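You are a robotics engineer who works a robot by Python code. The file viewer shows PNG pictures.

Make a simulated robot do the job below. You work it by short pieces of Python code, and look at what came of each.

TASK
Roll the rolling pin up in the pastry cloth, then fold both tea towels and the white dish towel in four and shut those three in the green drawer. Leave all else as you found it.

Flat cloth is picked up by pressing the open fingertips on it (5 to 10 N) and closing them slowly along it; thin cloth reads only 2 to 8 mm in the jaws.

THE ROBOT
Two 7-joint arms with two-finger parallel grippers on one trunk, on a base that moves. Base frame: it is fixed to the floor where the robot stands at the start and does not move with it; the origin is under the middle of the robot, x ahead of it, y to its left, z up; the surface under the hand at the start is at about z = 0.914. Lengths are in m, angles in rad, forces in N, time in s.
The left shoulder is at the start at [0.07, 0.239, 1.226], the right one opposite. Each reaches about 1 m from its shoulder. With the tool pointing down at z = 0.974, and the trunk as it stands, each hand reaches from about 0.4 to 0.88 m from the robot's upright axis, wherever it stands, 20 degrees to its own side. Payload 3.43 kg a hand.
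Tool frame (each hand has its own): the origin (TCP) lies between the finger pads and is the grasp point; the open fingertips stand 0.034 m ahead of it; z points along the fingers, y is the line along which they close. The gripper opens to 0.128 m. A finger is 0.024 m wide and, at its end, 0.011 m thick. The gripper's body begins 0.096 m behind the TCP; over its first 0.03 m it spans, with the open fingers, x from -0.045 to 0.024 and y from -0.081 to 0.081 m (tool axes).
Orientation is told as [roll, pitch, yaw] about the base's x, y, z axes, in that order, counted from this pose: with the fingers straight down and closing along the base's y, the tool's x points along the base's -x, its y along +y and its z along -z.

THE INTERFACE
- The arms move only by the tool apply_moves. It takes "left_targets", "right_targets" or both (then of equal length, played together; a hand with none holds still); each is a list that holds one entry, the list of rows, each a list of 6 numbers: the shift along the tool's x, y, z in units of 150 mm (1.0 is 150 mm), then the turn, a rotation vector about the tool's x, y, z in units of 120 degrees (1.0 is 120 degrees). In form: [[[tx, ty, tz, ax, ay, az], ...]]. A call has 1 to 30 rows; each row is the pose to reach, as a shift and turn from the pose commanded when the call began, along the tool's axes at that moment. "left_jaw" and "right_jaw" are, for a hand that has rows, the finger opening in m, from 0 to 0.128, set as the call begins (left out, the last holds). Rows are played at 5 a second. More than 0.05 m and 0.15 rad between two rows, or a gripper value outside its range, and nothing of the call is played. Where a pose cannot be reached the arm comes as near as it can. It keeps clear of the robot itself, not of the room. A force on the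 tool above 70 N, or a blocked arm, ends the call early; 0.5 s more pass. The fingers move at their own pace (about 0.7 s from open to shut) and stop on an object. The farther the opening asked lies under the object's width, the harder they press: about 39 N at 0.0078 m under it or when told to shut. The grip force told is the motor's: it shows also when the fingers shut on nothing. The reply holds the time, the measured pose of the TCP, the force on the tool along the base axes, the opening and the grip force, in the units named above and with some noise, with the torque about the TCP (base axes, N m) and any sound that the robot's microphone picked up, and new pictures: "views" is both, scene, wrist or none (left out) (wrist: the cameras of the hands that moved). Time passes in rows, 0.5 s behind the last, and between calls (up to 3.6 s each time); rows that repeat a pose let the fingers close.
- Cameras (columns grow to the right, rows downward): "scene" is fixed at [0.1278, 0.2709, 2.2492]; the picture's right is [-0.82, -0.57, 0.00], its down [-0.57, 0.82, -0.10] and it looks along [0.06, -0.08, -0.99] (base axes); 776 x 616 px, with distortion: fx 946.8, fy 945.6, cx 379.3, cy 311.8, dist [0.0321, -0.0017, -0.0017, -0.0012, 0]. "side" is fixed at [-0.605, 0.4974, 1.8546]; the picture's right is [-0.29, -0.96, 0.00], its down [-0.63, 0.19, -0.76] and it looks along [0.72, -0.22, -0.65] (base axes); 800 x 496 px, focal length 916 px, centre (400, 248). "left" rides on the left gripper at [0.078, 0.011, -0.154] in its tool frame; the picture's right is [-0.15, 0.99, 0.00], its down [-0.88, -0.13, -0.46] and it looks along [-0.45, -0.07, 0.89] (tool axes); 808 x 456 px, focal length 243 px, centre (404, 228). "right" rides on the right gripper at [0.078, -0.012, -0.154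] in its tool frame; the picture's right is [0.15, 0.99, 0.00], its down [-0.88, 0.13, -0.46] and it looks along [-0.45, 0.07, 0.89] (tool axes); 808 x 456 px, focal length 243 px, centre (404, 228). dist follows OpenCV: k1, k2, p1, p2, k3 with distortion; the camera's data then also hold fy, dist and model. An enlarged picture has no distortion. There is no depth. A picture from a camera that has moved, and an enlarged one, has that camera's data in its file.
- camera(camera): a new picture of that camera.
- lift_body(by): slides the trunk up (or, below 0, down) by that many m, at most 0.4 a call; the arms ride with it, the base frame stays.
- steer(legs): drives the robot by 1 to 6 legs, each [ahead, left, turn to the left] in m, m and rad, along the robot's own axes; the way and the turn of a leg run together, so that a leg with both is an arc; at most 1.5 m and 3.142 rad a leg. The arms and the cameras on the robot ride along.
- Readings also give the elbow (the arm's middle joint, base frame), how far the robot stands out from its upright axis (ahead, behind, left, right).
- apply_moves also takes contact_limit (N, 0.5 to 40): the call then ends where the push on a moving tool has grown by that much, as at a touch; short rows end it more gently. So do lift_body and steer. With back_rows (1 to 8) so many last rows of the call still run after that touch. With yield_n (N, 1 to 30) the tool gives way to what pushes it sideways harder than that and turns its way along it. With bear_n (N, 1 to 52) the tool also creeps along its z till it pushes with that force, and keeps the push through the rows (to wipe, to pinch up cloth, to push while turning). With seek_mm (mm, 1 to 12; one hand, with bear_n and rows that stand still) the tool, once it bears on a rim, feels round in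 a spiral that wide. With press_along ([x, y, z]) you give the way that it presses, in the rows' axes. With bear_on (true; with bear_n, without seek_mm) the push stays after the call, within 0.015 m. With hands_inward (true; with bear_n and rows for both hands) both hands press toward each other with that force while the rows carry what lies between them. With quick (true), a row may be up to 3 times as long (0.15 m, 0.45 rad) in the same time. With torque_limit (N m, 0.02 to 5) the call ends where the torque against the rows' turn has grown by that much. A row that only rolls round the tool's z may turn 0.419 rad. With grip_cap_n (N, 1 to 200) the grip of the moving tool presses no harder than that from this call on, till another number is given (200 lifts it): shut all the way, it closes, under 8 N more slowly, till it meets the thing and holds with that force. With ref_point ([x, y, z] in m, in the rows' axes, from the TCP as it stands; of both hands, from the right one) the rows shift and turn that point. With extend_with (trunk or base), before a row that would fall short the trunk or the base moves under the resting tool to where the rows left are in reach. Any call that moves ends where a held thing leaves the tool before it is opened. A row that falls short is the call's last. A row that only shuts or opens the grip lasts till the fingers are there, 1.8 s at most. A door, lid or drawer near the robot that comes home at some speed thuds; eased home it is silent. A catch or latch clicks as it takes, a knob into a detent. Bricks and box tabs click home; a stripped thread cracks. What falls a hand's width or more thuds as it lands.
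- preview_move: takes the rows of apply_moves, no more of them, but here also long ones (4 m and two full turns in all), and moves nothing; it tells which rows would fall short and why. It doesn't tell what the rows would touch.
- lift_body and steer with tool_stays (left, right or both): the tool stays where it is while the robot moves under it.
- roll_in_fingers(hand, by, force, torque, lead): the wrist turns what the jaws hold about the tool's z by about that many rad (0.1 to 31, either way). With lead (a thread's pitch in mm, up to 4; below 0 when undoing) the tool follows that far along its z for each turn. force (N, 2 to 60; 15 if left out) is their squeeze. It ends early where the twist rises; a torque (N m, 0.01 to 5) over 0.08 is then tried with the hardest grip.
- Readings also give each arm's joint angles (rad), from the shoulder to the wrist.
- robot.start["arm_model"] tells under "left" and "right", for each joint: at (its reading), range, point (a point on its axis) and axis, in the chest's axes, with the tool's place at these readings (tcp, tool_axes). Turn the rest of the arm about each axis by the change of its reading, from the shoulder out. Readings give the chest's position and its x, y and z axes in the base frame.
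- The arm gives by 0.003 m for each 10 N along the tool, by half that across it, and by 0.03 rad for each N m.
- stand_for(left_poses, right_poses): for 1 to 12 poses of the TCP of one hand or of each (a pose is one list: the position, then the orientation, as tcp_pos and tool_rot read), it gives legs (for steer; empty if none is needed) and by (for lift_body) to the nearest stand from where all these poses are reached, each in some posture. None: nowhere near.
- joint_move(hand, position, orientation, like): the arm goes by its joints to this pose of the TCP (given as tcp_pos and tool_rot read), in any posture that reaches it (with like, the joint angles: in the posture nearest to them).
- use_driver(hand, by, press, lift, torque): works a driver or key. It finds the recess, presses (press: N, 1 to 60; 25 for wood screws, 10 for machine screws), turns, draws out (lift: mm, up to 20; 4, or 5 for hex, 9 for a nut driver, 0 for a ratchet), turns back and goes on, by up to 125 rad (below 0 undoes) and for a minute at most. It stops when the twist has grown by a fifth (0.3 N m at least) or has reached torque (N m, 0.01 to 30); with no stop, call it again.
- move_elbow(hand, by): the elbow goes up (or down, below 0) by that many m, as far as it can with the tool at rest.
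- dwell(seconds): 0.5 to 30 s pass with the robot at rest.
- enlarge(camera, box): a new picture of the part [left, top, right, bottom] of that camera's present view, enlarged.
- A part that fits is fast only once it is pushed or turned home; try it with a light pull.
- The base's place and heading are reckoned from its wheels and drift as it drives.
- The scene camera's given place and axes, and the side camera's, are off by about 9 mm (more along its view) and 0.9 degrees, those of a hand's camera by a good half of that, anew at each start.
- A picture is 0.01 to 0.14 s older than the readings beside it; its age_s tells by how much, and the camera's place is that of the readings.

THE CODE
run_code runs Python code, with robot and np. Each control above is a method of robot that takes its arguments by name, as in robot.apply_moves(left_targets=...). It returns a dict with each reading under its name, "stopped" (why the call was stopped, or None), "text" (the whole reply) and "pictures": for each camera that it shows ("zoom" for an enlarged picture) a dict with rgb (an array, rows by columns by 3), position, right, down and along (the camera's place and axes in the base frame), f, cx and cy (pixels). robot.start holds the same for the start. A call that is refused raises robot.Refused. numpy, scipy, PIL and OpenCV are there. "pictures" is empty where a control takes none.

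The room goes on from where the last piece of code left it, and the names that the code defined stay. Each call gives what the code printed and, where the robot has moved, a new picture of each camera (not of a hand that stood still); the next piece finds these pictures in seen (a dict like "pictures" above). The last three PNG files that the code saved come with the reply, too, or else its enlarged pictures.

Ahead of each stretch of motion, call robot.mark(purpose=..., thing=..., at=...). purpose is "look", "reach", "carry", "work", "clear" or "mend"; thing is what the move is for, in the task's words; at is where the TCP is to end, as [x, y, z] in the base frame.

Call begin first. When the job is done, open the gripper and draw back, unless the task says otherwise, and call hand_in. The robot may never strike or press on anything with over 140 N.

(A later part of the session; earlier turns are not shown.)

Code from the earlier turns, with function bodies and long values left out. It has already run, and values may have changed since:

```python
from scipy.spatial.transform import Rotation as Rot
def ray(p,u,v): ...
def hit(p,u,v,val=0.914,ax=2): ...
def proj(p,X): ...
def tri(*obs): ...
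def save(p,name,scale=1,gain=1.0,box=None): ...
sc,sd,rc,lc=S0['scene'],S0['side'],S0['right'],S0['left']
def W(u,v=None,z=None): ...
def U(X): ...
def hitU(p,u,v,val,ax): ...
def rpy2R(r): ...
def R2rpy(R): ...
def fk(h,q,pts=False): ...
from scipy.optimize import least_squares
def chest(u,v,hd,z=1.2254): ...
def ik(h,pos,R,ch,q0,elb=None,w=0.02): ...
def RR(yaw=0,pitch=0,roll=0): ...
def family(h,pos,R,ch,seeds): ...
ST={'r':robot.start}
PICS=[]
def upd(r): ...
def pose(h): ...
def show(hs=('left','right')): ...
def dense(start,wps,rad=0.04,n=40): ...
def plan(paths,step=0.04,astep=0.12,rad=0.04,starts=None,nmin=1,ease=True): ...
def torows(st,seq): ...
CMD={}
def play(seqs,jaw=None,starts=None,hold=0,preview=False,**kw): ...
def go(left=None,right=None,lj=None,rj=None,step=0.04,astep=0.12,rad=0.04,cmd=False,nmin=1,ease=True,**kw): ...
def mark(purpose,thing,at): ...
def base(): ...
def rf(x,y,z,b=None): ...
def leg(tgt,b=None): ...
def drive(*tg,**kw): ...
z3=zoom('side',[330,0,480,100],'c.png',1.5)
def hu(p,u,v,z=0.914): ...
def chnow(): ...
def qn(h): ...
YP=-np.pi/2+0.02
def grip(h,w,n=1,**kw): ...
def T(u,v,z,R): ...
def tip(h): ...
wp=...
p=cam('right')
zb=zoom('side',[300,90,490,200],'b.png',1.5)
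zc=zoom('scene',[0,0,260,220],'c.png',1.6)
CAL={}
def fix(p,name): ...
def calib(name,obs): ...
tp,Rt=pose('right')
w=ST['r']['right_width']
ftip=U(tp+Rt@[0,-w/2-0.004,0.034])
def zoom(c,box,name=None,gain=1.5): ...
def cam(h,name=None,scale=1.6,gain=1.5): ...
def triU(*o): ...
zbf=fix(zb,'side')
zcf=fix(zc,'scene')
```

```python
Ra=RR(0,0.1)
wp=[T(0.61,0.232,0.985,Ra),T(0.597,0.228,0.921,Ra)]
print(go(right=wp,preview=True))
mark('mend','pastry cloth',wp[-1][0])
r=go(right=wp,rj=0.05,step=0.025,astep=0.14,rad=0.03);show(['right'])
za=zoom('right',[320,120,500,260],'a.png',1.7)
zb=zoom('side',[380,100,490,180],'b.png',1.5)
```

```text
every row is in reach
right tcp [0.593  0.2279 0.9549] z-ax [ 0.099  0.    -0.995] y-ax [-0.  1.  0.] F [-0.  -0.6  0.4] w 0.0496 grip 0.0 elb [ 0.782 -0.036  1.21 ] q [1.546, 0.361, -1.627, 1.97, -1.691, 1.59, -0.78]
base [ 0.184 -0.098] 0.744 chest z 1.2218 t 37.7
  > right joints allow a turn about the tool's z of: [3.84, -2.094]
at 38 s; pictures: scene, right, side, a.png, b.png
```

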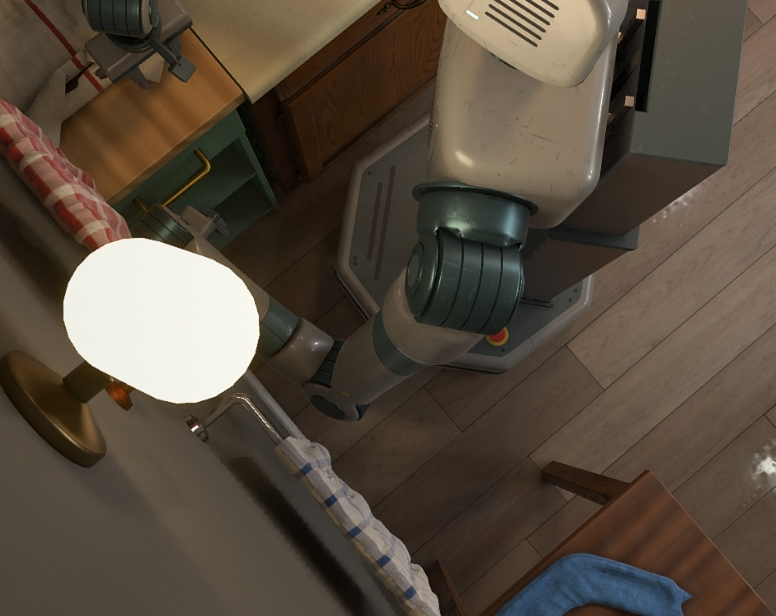

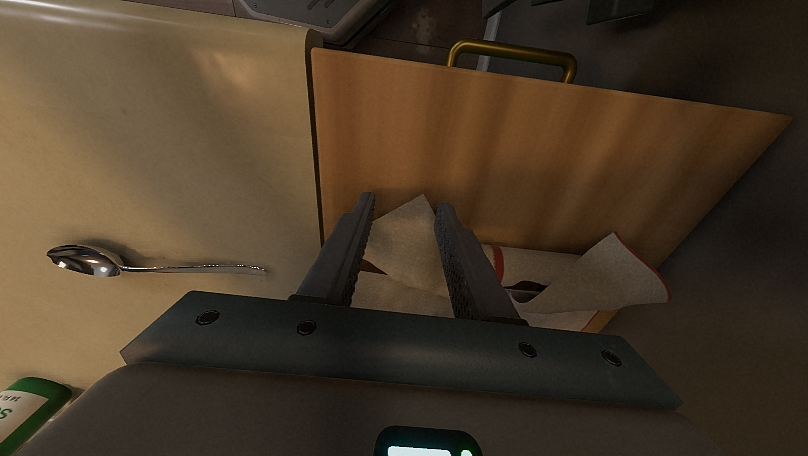

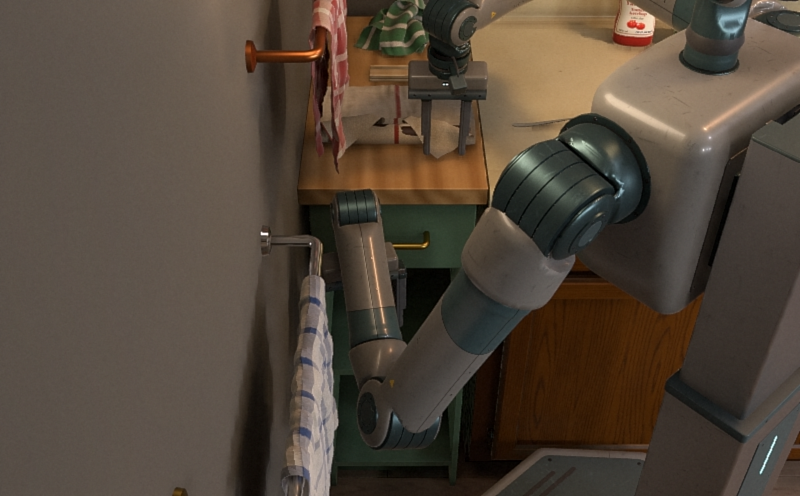

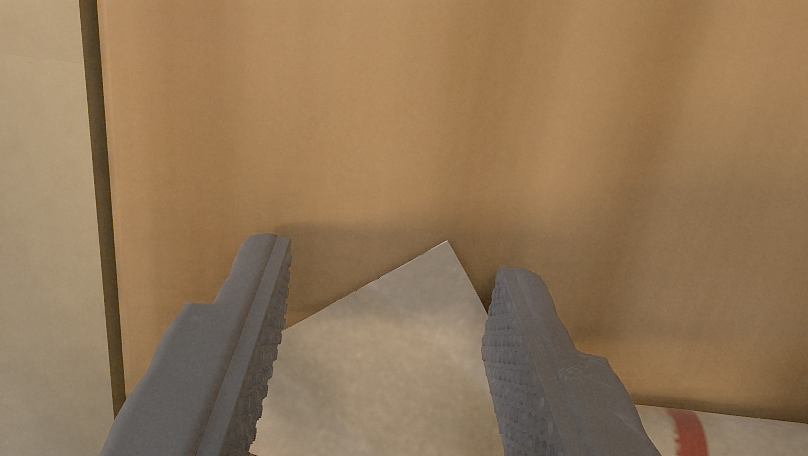

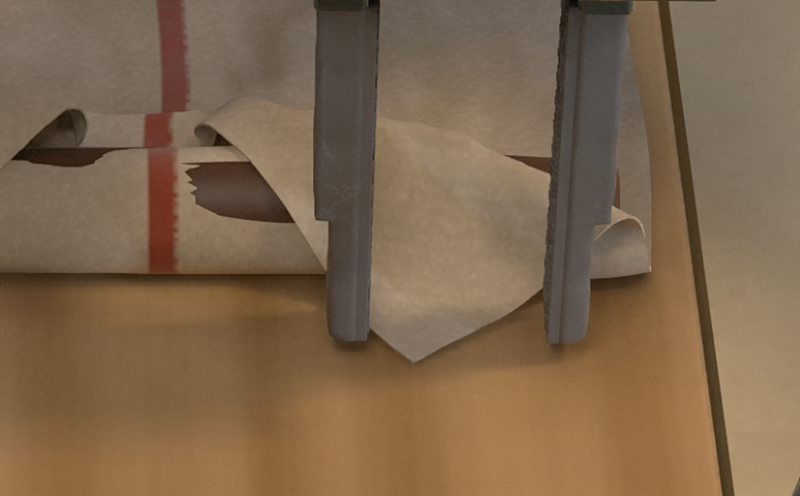

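```python
def pinch(tg,f=6,hold=2):
    "tg: {hand:(tcp uvz,R)} last small step while bearing, then close"
    r=go(**{h:[t] for h,t in tg.items()},cmd=True,hold=hold,bear_n=f)
    for h in tg:CMD.pop(h,None)
    show(list(tg))
    r=play({h:[pose(h)]*3 for h in tg},{h:0.0 for h in tg},bear_n=f,grip_cap_n=35)
    for h in tg:CMD.pop(h,None)
    show(list(tg));return r
r=pinch({'right':T(0.599,0.230,0.918,Ra)},f=5)
za=zoom('right',[320,120,500,260],'a.png',1.7)
zb=zoom('side',[380,100,490,180],'b.png',1.5)
```

```text
right tcp [0.5958 0.23   0.9491] z-ax [ 0.099  0.    -0.995] y-ax [-0.  1.  0.] F [ 0.3 -0.   3.6] w 0.0496 grip 0.0 elb [ 0.782 -0.036  1.207] q [1.538, 0.363, -1.632, 1.958, -1.702, 1.585, -0.791]
base [ 0.184 -0.098] 0.744 chest z 1.2219 t 38.6
  > right joints allow a turn about the tool's z of: [3.84, -2.094]
right tcp [0.5957 0.2299 0.9491] z-ax [ 0.094 -0.003 -0.996] y-ax [-0.     1.    -0.003] F [-0.  -0.6  4.3] w 0.0016 grip 39.0 elb [ 0.782 -0.036  1.206] q [1.538, 0.363, -1.63, 1.955, -1.696, 1.585, -0.796]
base [ 0.184  -0.0981] 0.744 chest z 1.2218 t 40.8
  > right joints allow a turn about the tool's z of: [3.84, -2.094]
at 41 s; pictures: scene, right, side, a.png, b.png
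```

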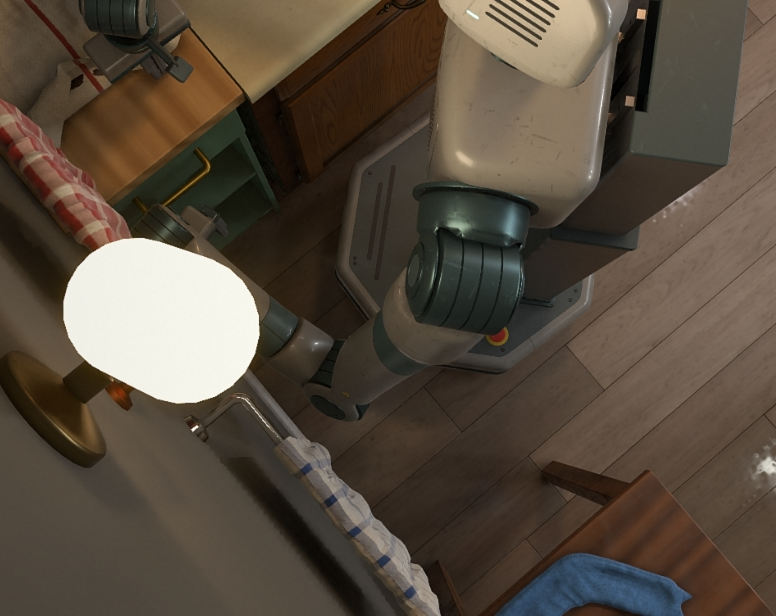

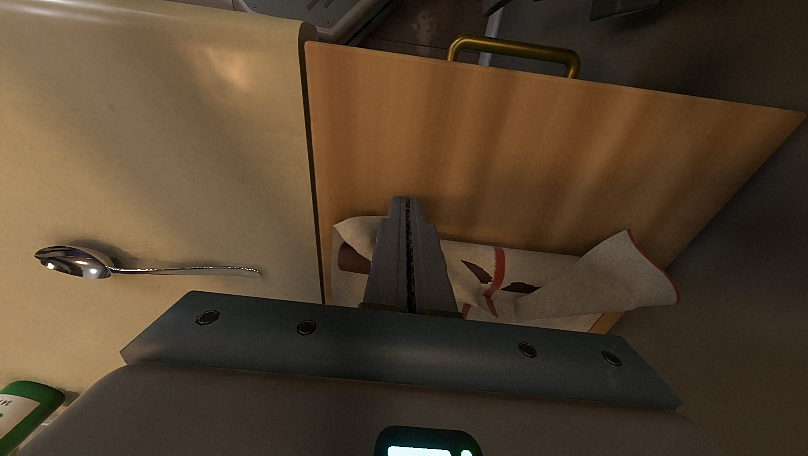

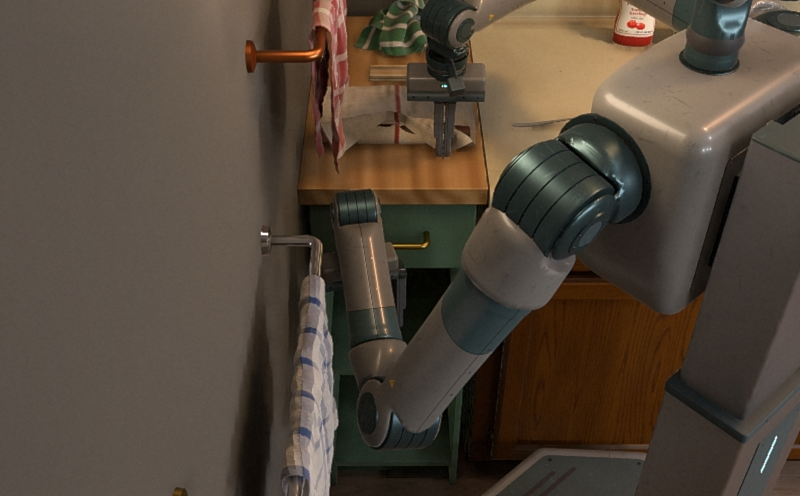

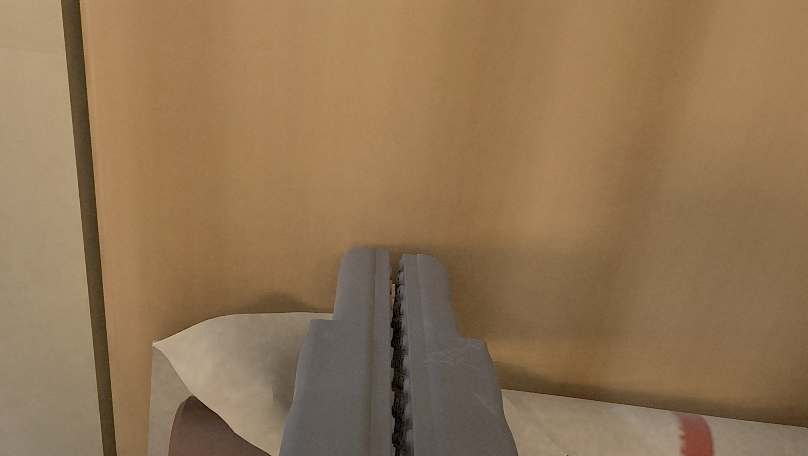

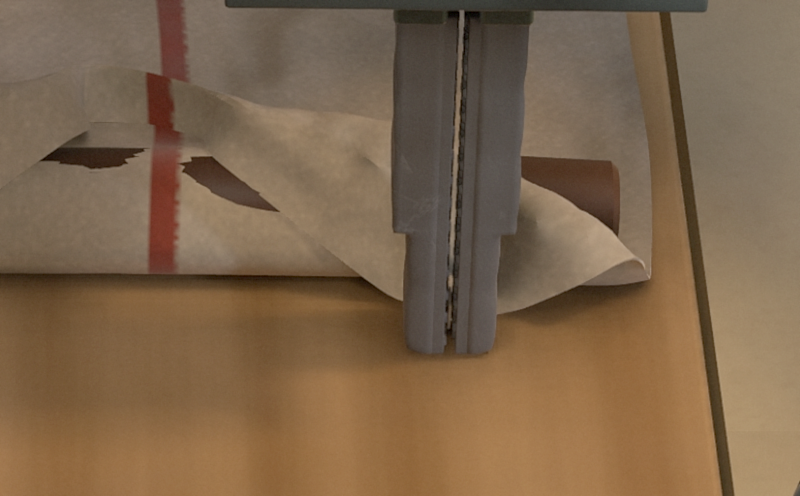

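```python
wp=[T(0.598,0.226,0.955,RR(0,0.0)),T(0.622,0.212,0.988,RR(0,-0.25)),T(0.66,0.198,0.980,RR(0,-0.55)),T(0.686,0.19,0.942,RR(0,-0.85))]
print(go(right=wp,preview=True))
mark('mend','pastry cloth',wp[-1][0])
r=go(right=wp,step=0.02,astep=0.09,rad=0.02);show(['right'])
cam('right','a.png')
zb=zoom('side',[300,90,490,200],'b.png',1.5)
zc=zoom('scene',[0,0,260,220],'c.png',1.6)
```

```text
every row is in reach
right tcp [0.7115 0.1895 0.9627] z-ax [-0.751  0.002 -0.66 ] y-ax [0.    1.    0.003] F [-1.5  0.2  0.8] w 0.0016 grip 39.0 elb [ 0.808 -0.143  1.126] q [1.278, 0.604, -1.326, 1.316, -0.977, 1.679, -1.66]
base [ 0.184 -0.098] 0.744 chest z 1.2251 t 44.5
  > right joints allow a turn about the tool's z of: [5.236, -1.396]
at 45 s; pictures: scene, right, side, a.png, b.png, c.png
```

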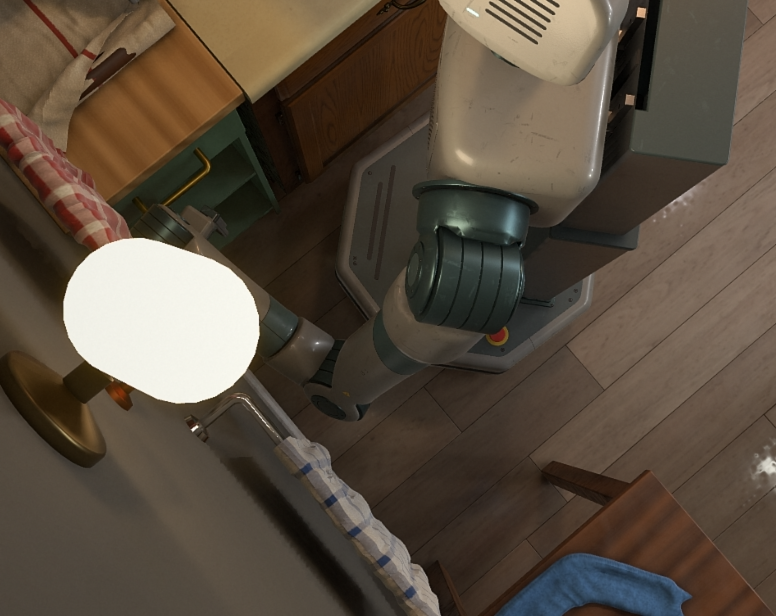

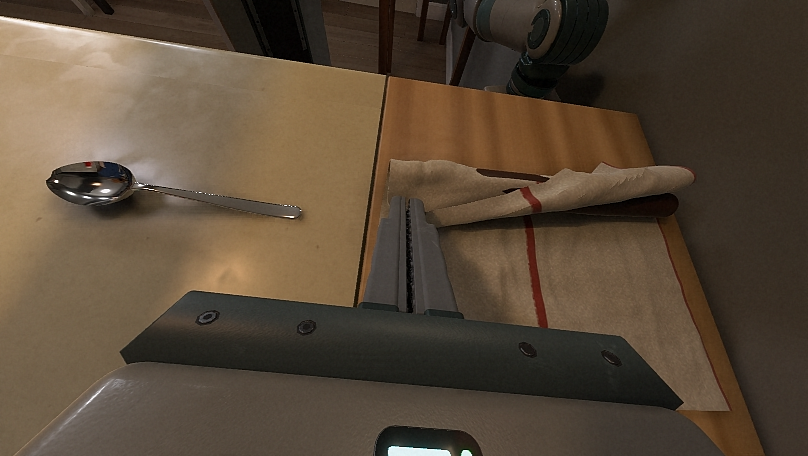

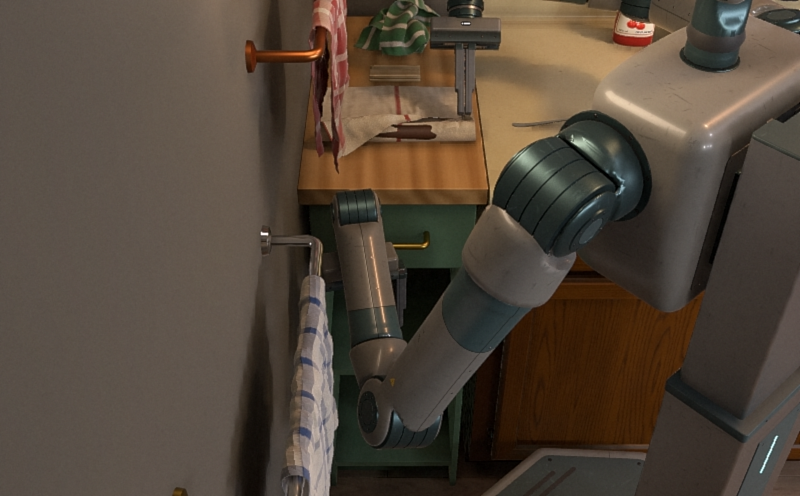

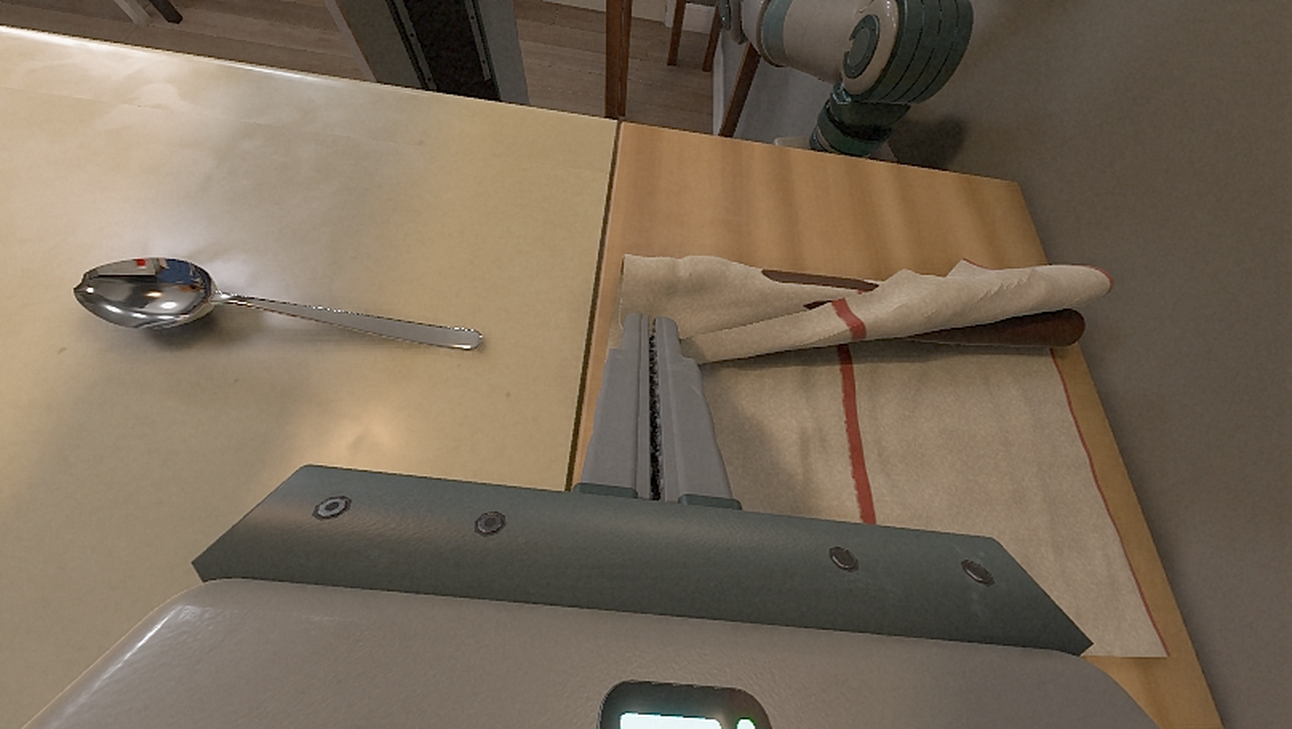

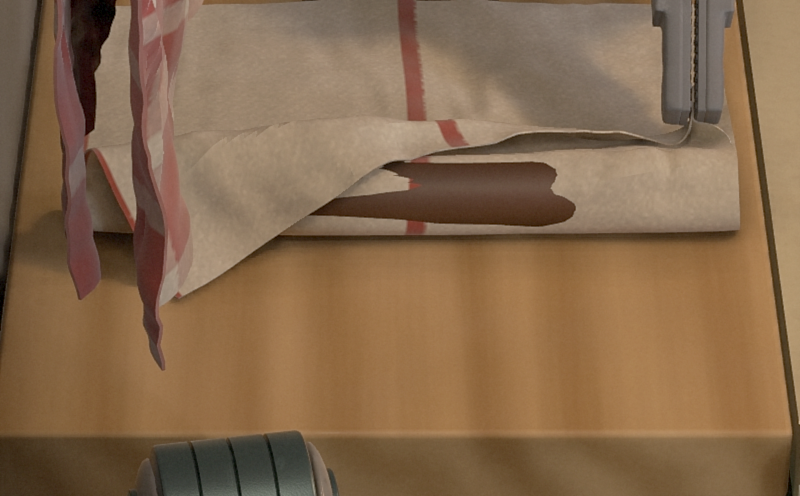

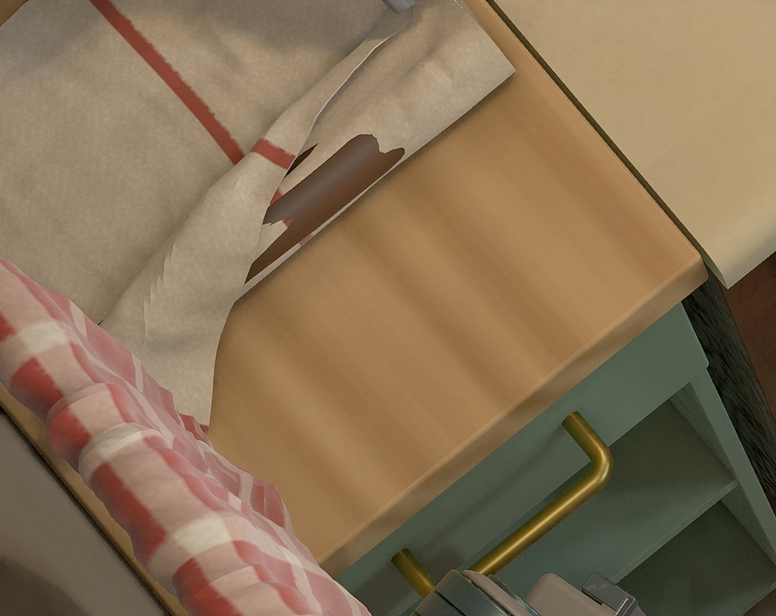

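```python
mark('clear','pastry cloth',(0.70,0.25,1.02))
r=go(right=[T(0.692,0.19,0.944,RR(0,-0.85)),T(0.722,0.19,0.962,RR(0,-0.8))],rj=0.04,step=0.012,ease=False,cmd=True)
wp=[T(0.72,0.22,1.0,RR(0,-0.6)),T(0.65,0.34,1.0,RR(0.1,-0.25,0.1))]
mark('mend','pastry cloth',wp[-1][0])
r=go(right=wp,step=0.035,astep=0.12,rad=0.03,cmd=True);show(['right'])
p=cam('right','a.png')
zb=zoom('side',[300,90,490,200],'b.png',1.5)
zc=zoom('scene',[0,0,260,220],'c.png',1.6)
```

```text
right tcp [0.6584 0.3363 1.0319] z-ax [-0.243  0.104 -0.964] y-ax [-0.096  0.987  0.13 ] F [-0.9 -0.5  0.1] w 0.0396 grip 0.0 elb [ 0.776 -0.022  1.222] q [1.555, 0.326, -1.438, 1.436, -1.401, 1.522, -1.391]
base [ 0.184 -0.098] 0.744 chest z 1.2239 t 48.4
  > right joints allow a turn about the tool's z of: [4.887, -1.571]
at 48 s; pictures: scene, right, side, a.png, b.png, c.png
```

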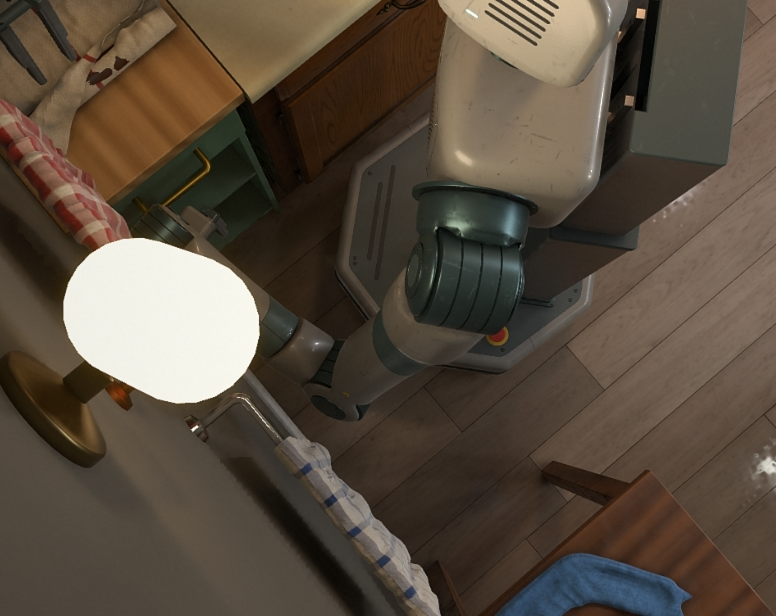

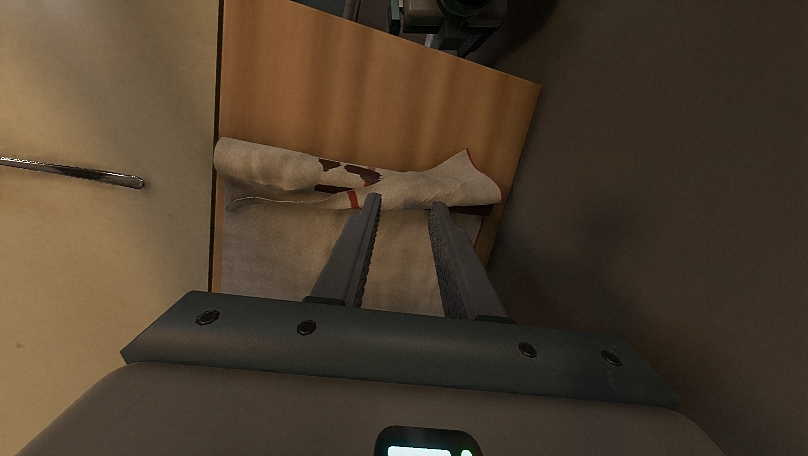

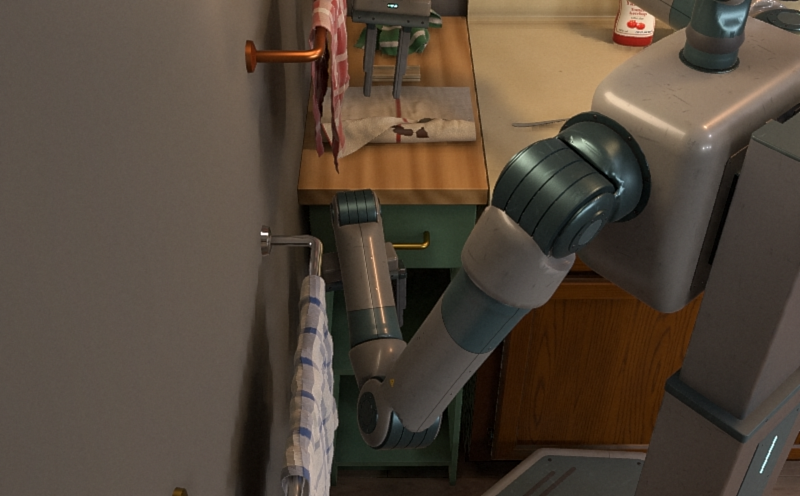

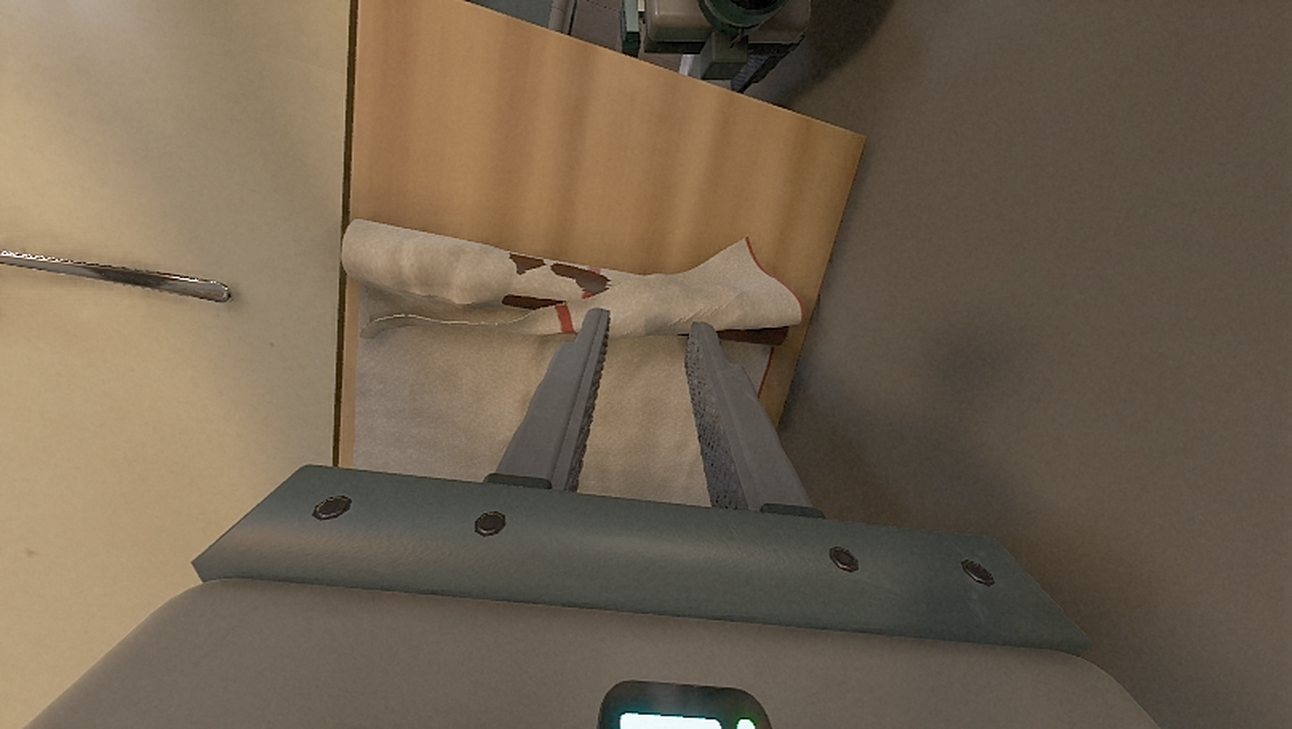

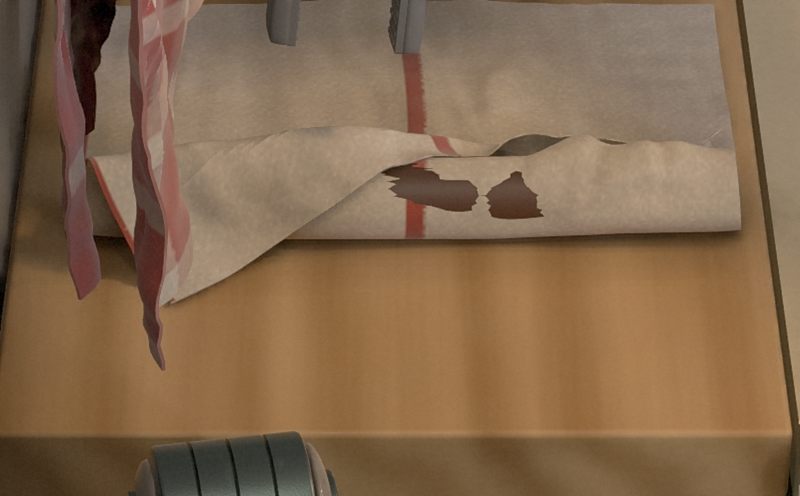

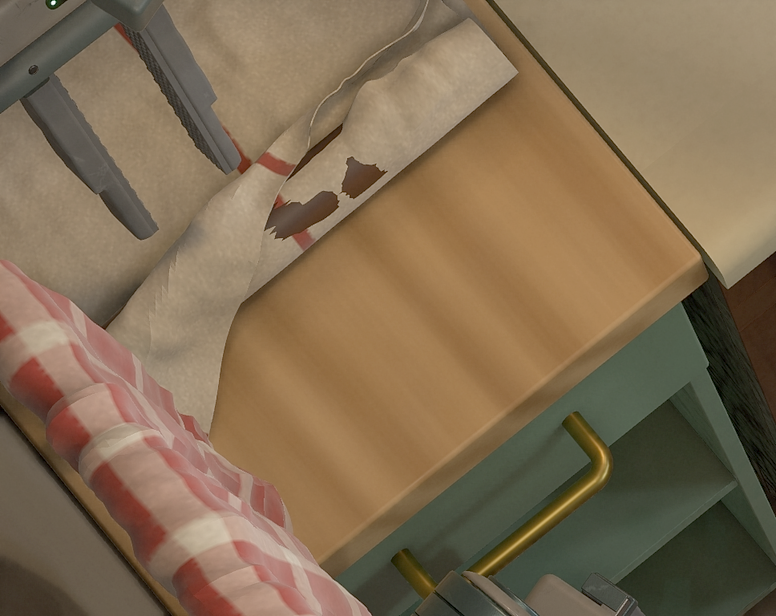

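```python
za=zoom('right',[400,120,540,240],'a.png',1.8)
print('L tip',triU((p,467,149),(zb,165,304)),hu(p,467,149,0.918))
print('loop end',triU((p,500,190),(zb,92,159)))
print('pin L end',hu(p,490,207,0.9325),'cab left',hu(p,541,84),hu(p,490,260),'cloth left',hu(p,481,225,0.917))
print('rear R',triU((p,221,137),(zb,741,229),(zc,518,72)),'rear mid',hu(zc,312,246,0.925),hu(zb,415,238,0.92))
print('edge1',hu(p,424,171,0.935))
```

```text
L tip (array([0.5773, 0.4128, 0.9139]), [0.0004, 0.0004]) [0.578  0.4115 0.918 ]
loop end (array([0.6148, 0.4434, 0.9601]), [0.0006, 0.0006])
pin L end [0.6357 0.4539 0.9325] cab left [0.487  0.4783 0.914 ] [0.7055 0.4891 0.914 ] cloth left [0.6612 0.4587 0.917 ]
rear R (array([0.6297, 0.1663, 0.9226]), [0.0029, 0.0028, 0.0005]) rear mid [0.6187 0.306  0.925 ] [0.6202 0.3083 0.92  ]
edge1 [0.6145 0.3641 0.935 ]
at 48 s; pictures: a.png
```

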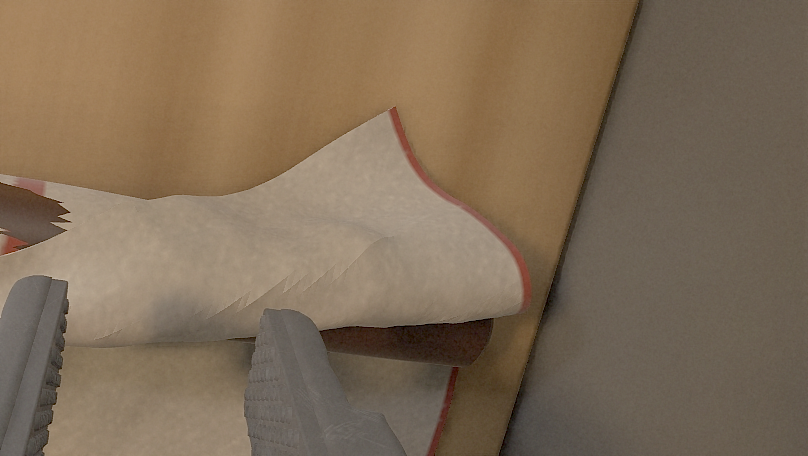

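```python
Ra=RR(0,-0.15,0.07)
wp=[T(0.60,0.392,0.985,Ra),T(0.594,0.399,0.922,Ra)]
print(go(right=wp,preview=True))
mark('mend','pastry cloth',wp[-1][0])
r=go(right=wp,rj=0.052,step=0.022,astep=0.14,rad=0.03);show(['right'])
za=zoom('right',[320,120,560,280],'a.png',1.7)
zb=zoom('side',[280,20,460,190],'b.png',1.5)
```

```text
every row is in reach
right tcp [0.5987 0.3964 0.9545] z-ax [-0.15   0.064 -0.987] y-ax [-0.001  0.998  0.065] F [-0.3 -0.4 -0.1] w 0.0516 grip 0.0 elb [0.723 0.052 1.193] q [1.496, 0.117, -1.543, 1.311, -1.534, 1.454, -1.211]
base [ 0.184 -0.098] 0.744 chest z 1.2239 t 50.8
  > right joints allow a turn about the tool's z of: [4.189, -1.745]
at 51 s; pictures: scene, right, side, a.png, b.png
```

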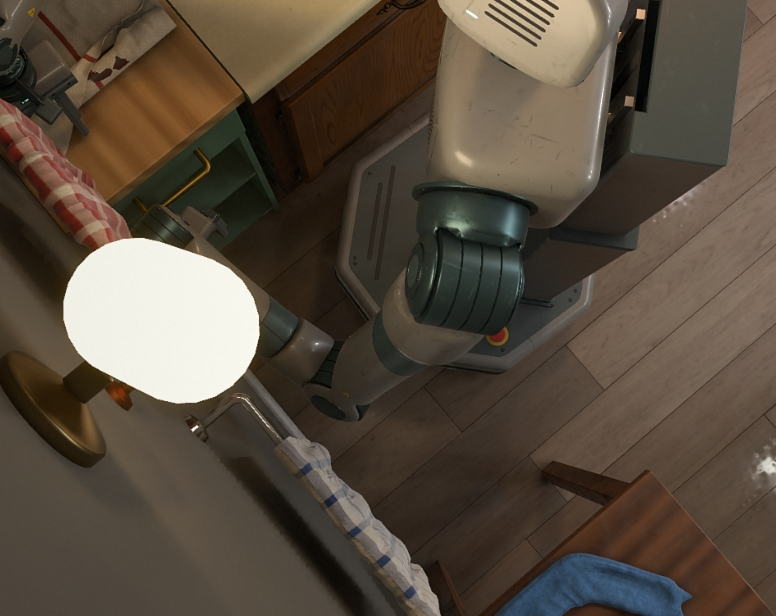

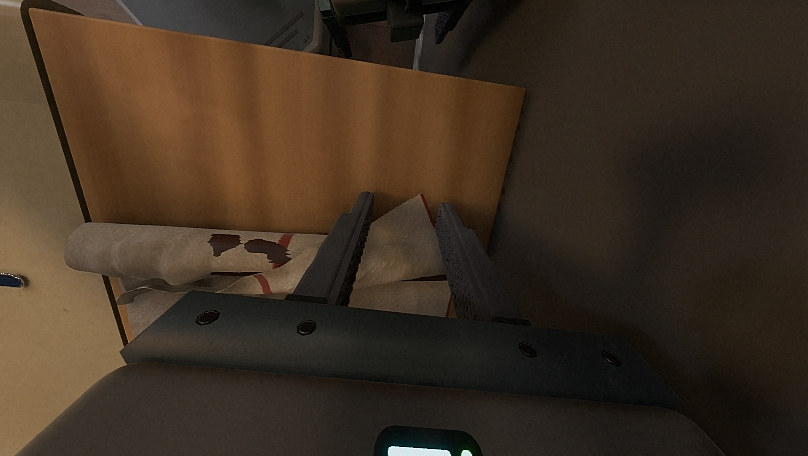

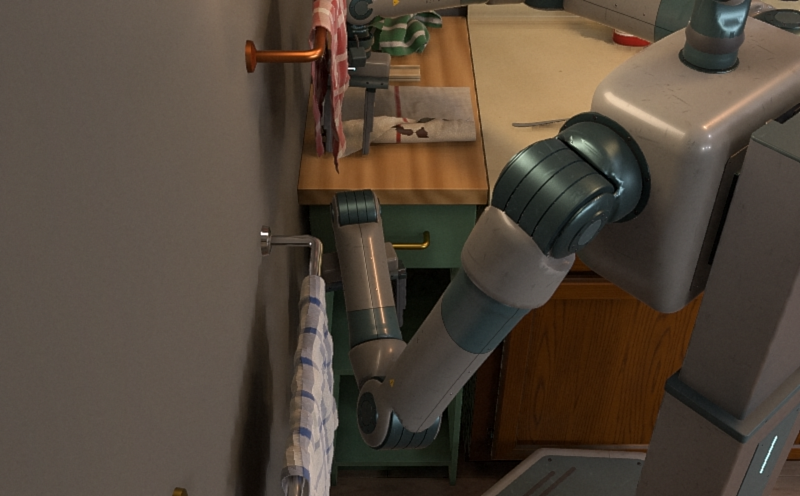

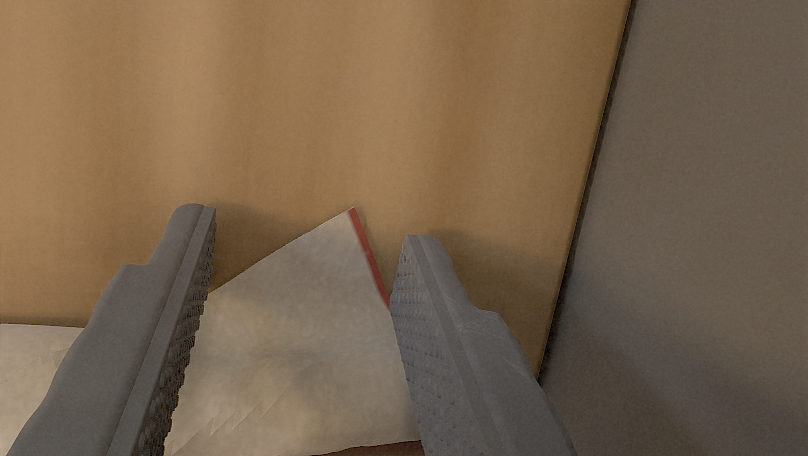

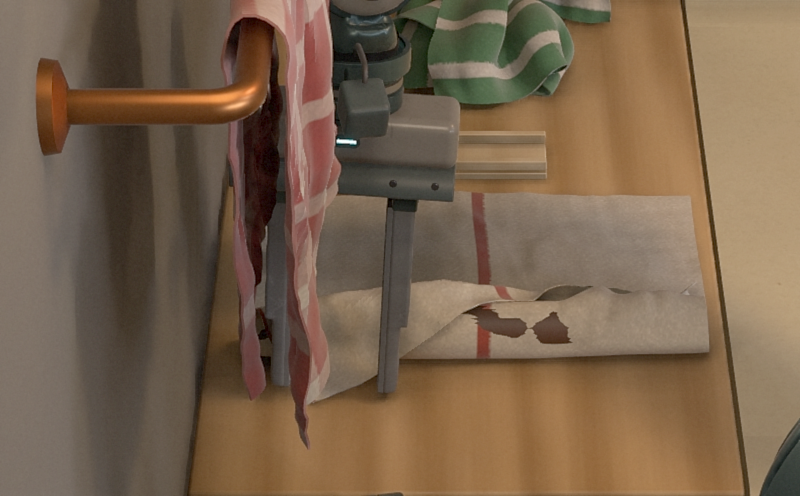

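```python
r=pinch({'right':T(0.595,0.401,0.919,Ra)},f=5)
wp=[T(0.597,0.406,0.955,RR(0,-0.2,0.14)),T(0.618,0.422,0.988,RR(0,-0.3,0.3)),T(0.655,0.436,0.980,RR(0,-0.48,0.45)),T(0.684,0.443,0.945,RR(0,-0.62,0.52))]
pv=go(right=wp,preview=True);print(pv)
if ST['r']['right_width']>0.0009 and pv.startswith('every'):
    mark('mend','pastry cloth',wp[-1][0])
    r=go(right=wp,step=0.02,astep=0.09,rad=0.02);show(['right'])
p=cam('right','a.png')
zb=zoom('side',[300,90,490,200],'b.png',1.5)
zc=zoom('scene',[0,0,260,220],'c.png',1.6)
```

```text
right tcp [0.5994 0.3982 0.9515] z-ax [-0.15   0.062 -0.987] y-ax [0.001 0.998 0.062] F [-0.5 -1.1  7.3] w 0.052 grip 0.7 elb [0.721 0.054 1.191] q [1.491, 0.108, -1.545, 1.292, -1.534, 1.454, -1.222]
base [ 0.184  -0.0981] 0.744 chest z 1.2241 t 51.5
  > right joints allow a turn about the tool's z of: [4.189, -1.745]
right tcp [0.5994 0.3991 0.9502] z-ax [-0.15   0.07  -0.986] y-ax [-0.005  0.997  0.071] F [0.  0.2 4.8] w 0.002 grip 39.1 elb [0.722 0.053 1.19 ] q [1.489, 0.113, -1.545, 1.3, -1.539, 1.445, -1.225]
base [ 0.184 -0.098] 0.744 chest z 1.2239 t 53.5
  > right joints allow a turn about the tool's z of: [4.189, -1.745]
every row is in reach
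right tcp [0.7033 0.428  0.9673] z-ax [-0.577  0.407 -0.709] y-ax [0.002 0.868 0.496] F [-0.5 -1.8  1.1] w 0.002 grip 39.9 elb [0.746 0.004 1.123] q [1.302, 0.23, -1.203, 0.935, -1.243, 1.33, -1.981]
base [ 0.184 -0.098] 0.744 chest z 1.2239 t 56.3
  > right joints allow a turn about the tool's z of: [5.236, -0.873]
at 56 s; pictures: scene, right, side, a.png, b.png, c.png
```

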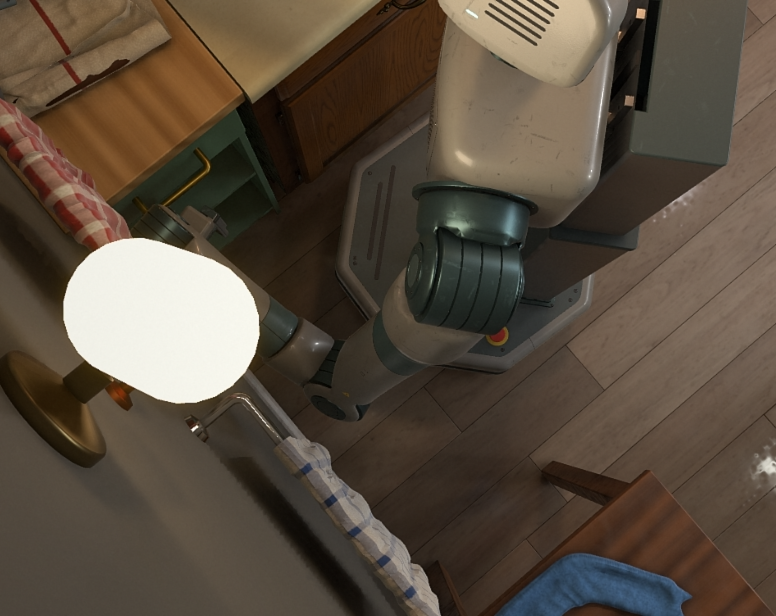

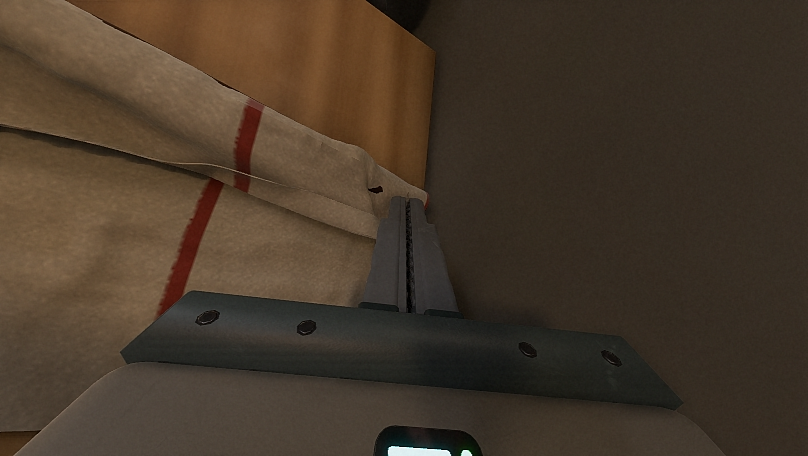

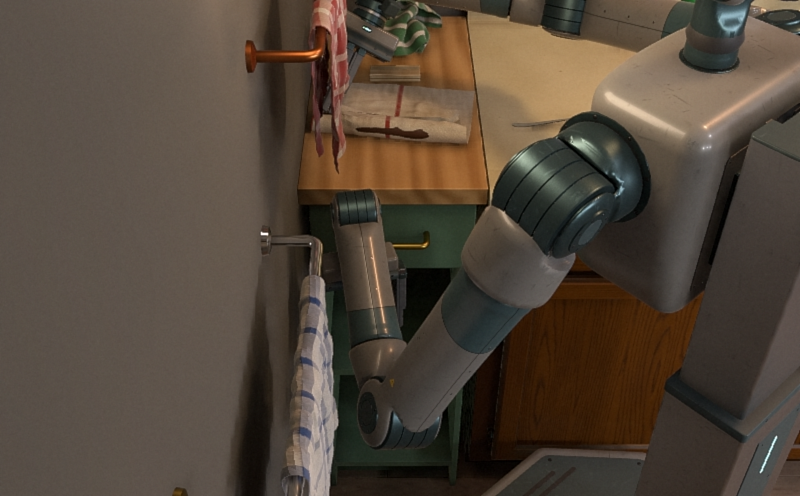

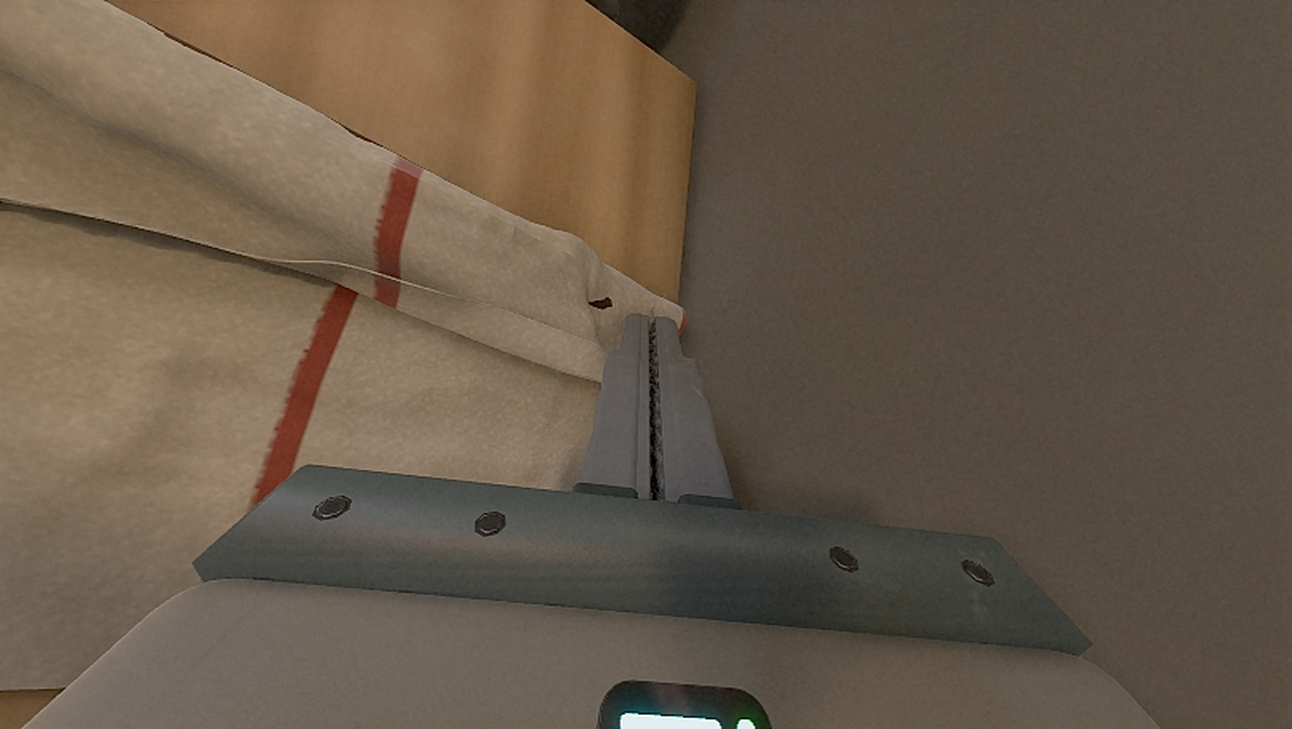

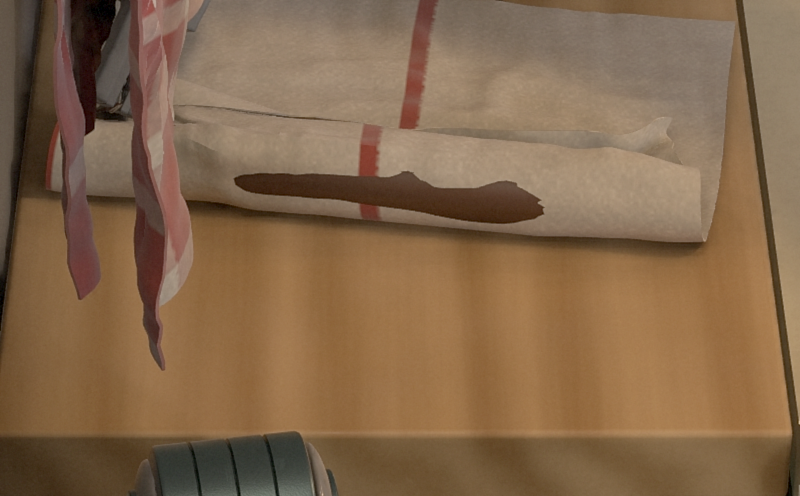

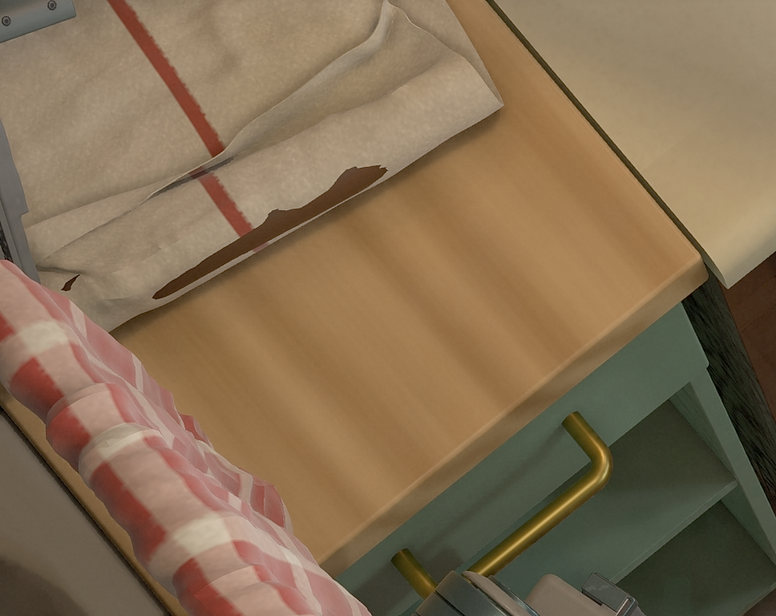

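```python
mark('clear','pastry cloth',(0.68,0.33,1.03))
r=go(right=[T(0.691,0.439,0.945,RR(0,-0.62,0.52)),T(0.718,0.425,0.955,RR(0,-0.6,0.5))],rj=0.03,step=0.012,ease=False,cmd=True)
wp=[T(0.725,0.39,0.99,RR(-0.3,-0.4,0.3)),T(0.665,0.32,1.0,RR(-np.pi/2-0.12,0,0))]
mark('reach','rolling pin in the pastry cloth',wp[-1][0])
r=go(right=wp,step=0.035,astep=0.14,rad=0.03,cmd=True);show(['right'])
p=cam('right','a.png')
zb=zoom('side',[300,70,490,190],'b.png',1.5)
zc=zoom('right',[320,0,540,300],'c.png',1.8)
```

```text
right tcp [0.6647 0.3194 1.0324] z-ax [ 0.004 -0.002 -1.   ] y-ax [ 0.992 -0.128  0.004] F [-0.2  0.4 -0.1] w 0.03 grip 0.0 elb [ 0.763 -0.006  1.269] q [1.677, 0.281, -1.609, 1.511, -1.475, 1.569, 0.536]
base [ 0.184 -0.098] 0.744 chest z 1.225 t 61.3
  > right joints allow a turn about the tool's z of: [2.443, -3.491]
at 61 s; pictures: scene, right, side, a.png, b.png, c.png
```

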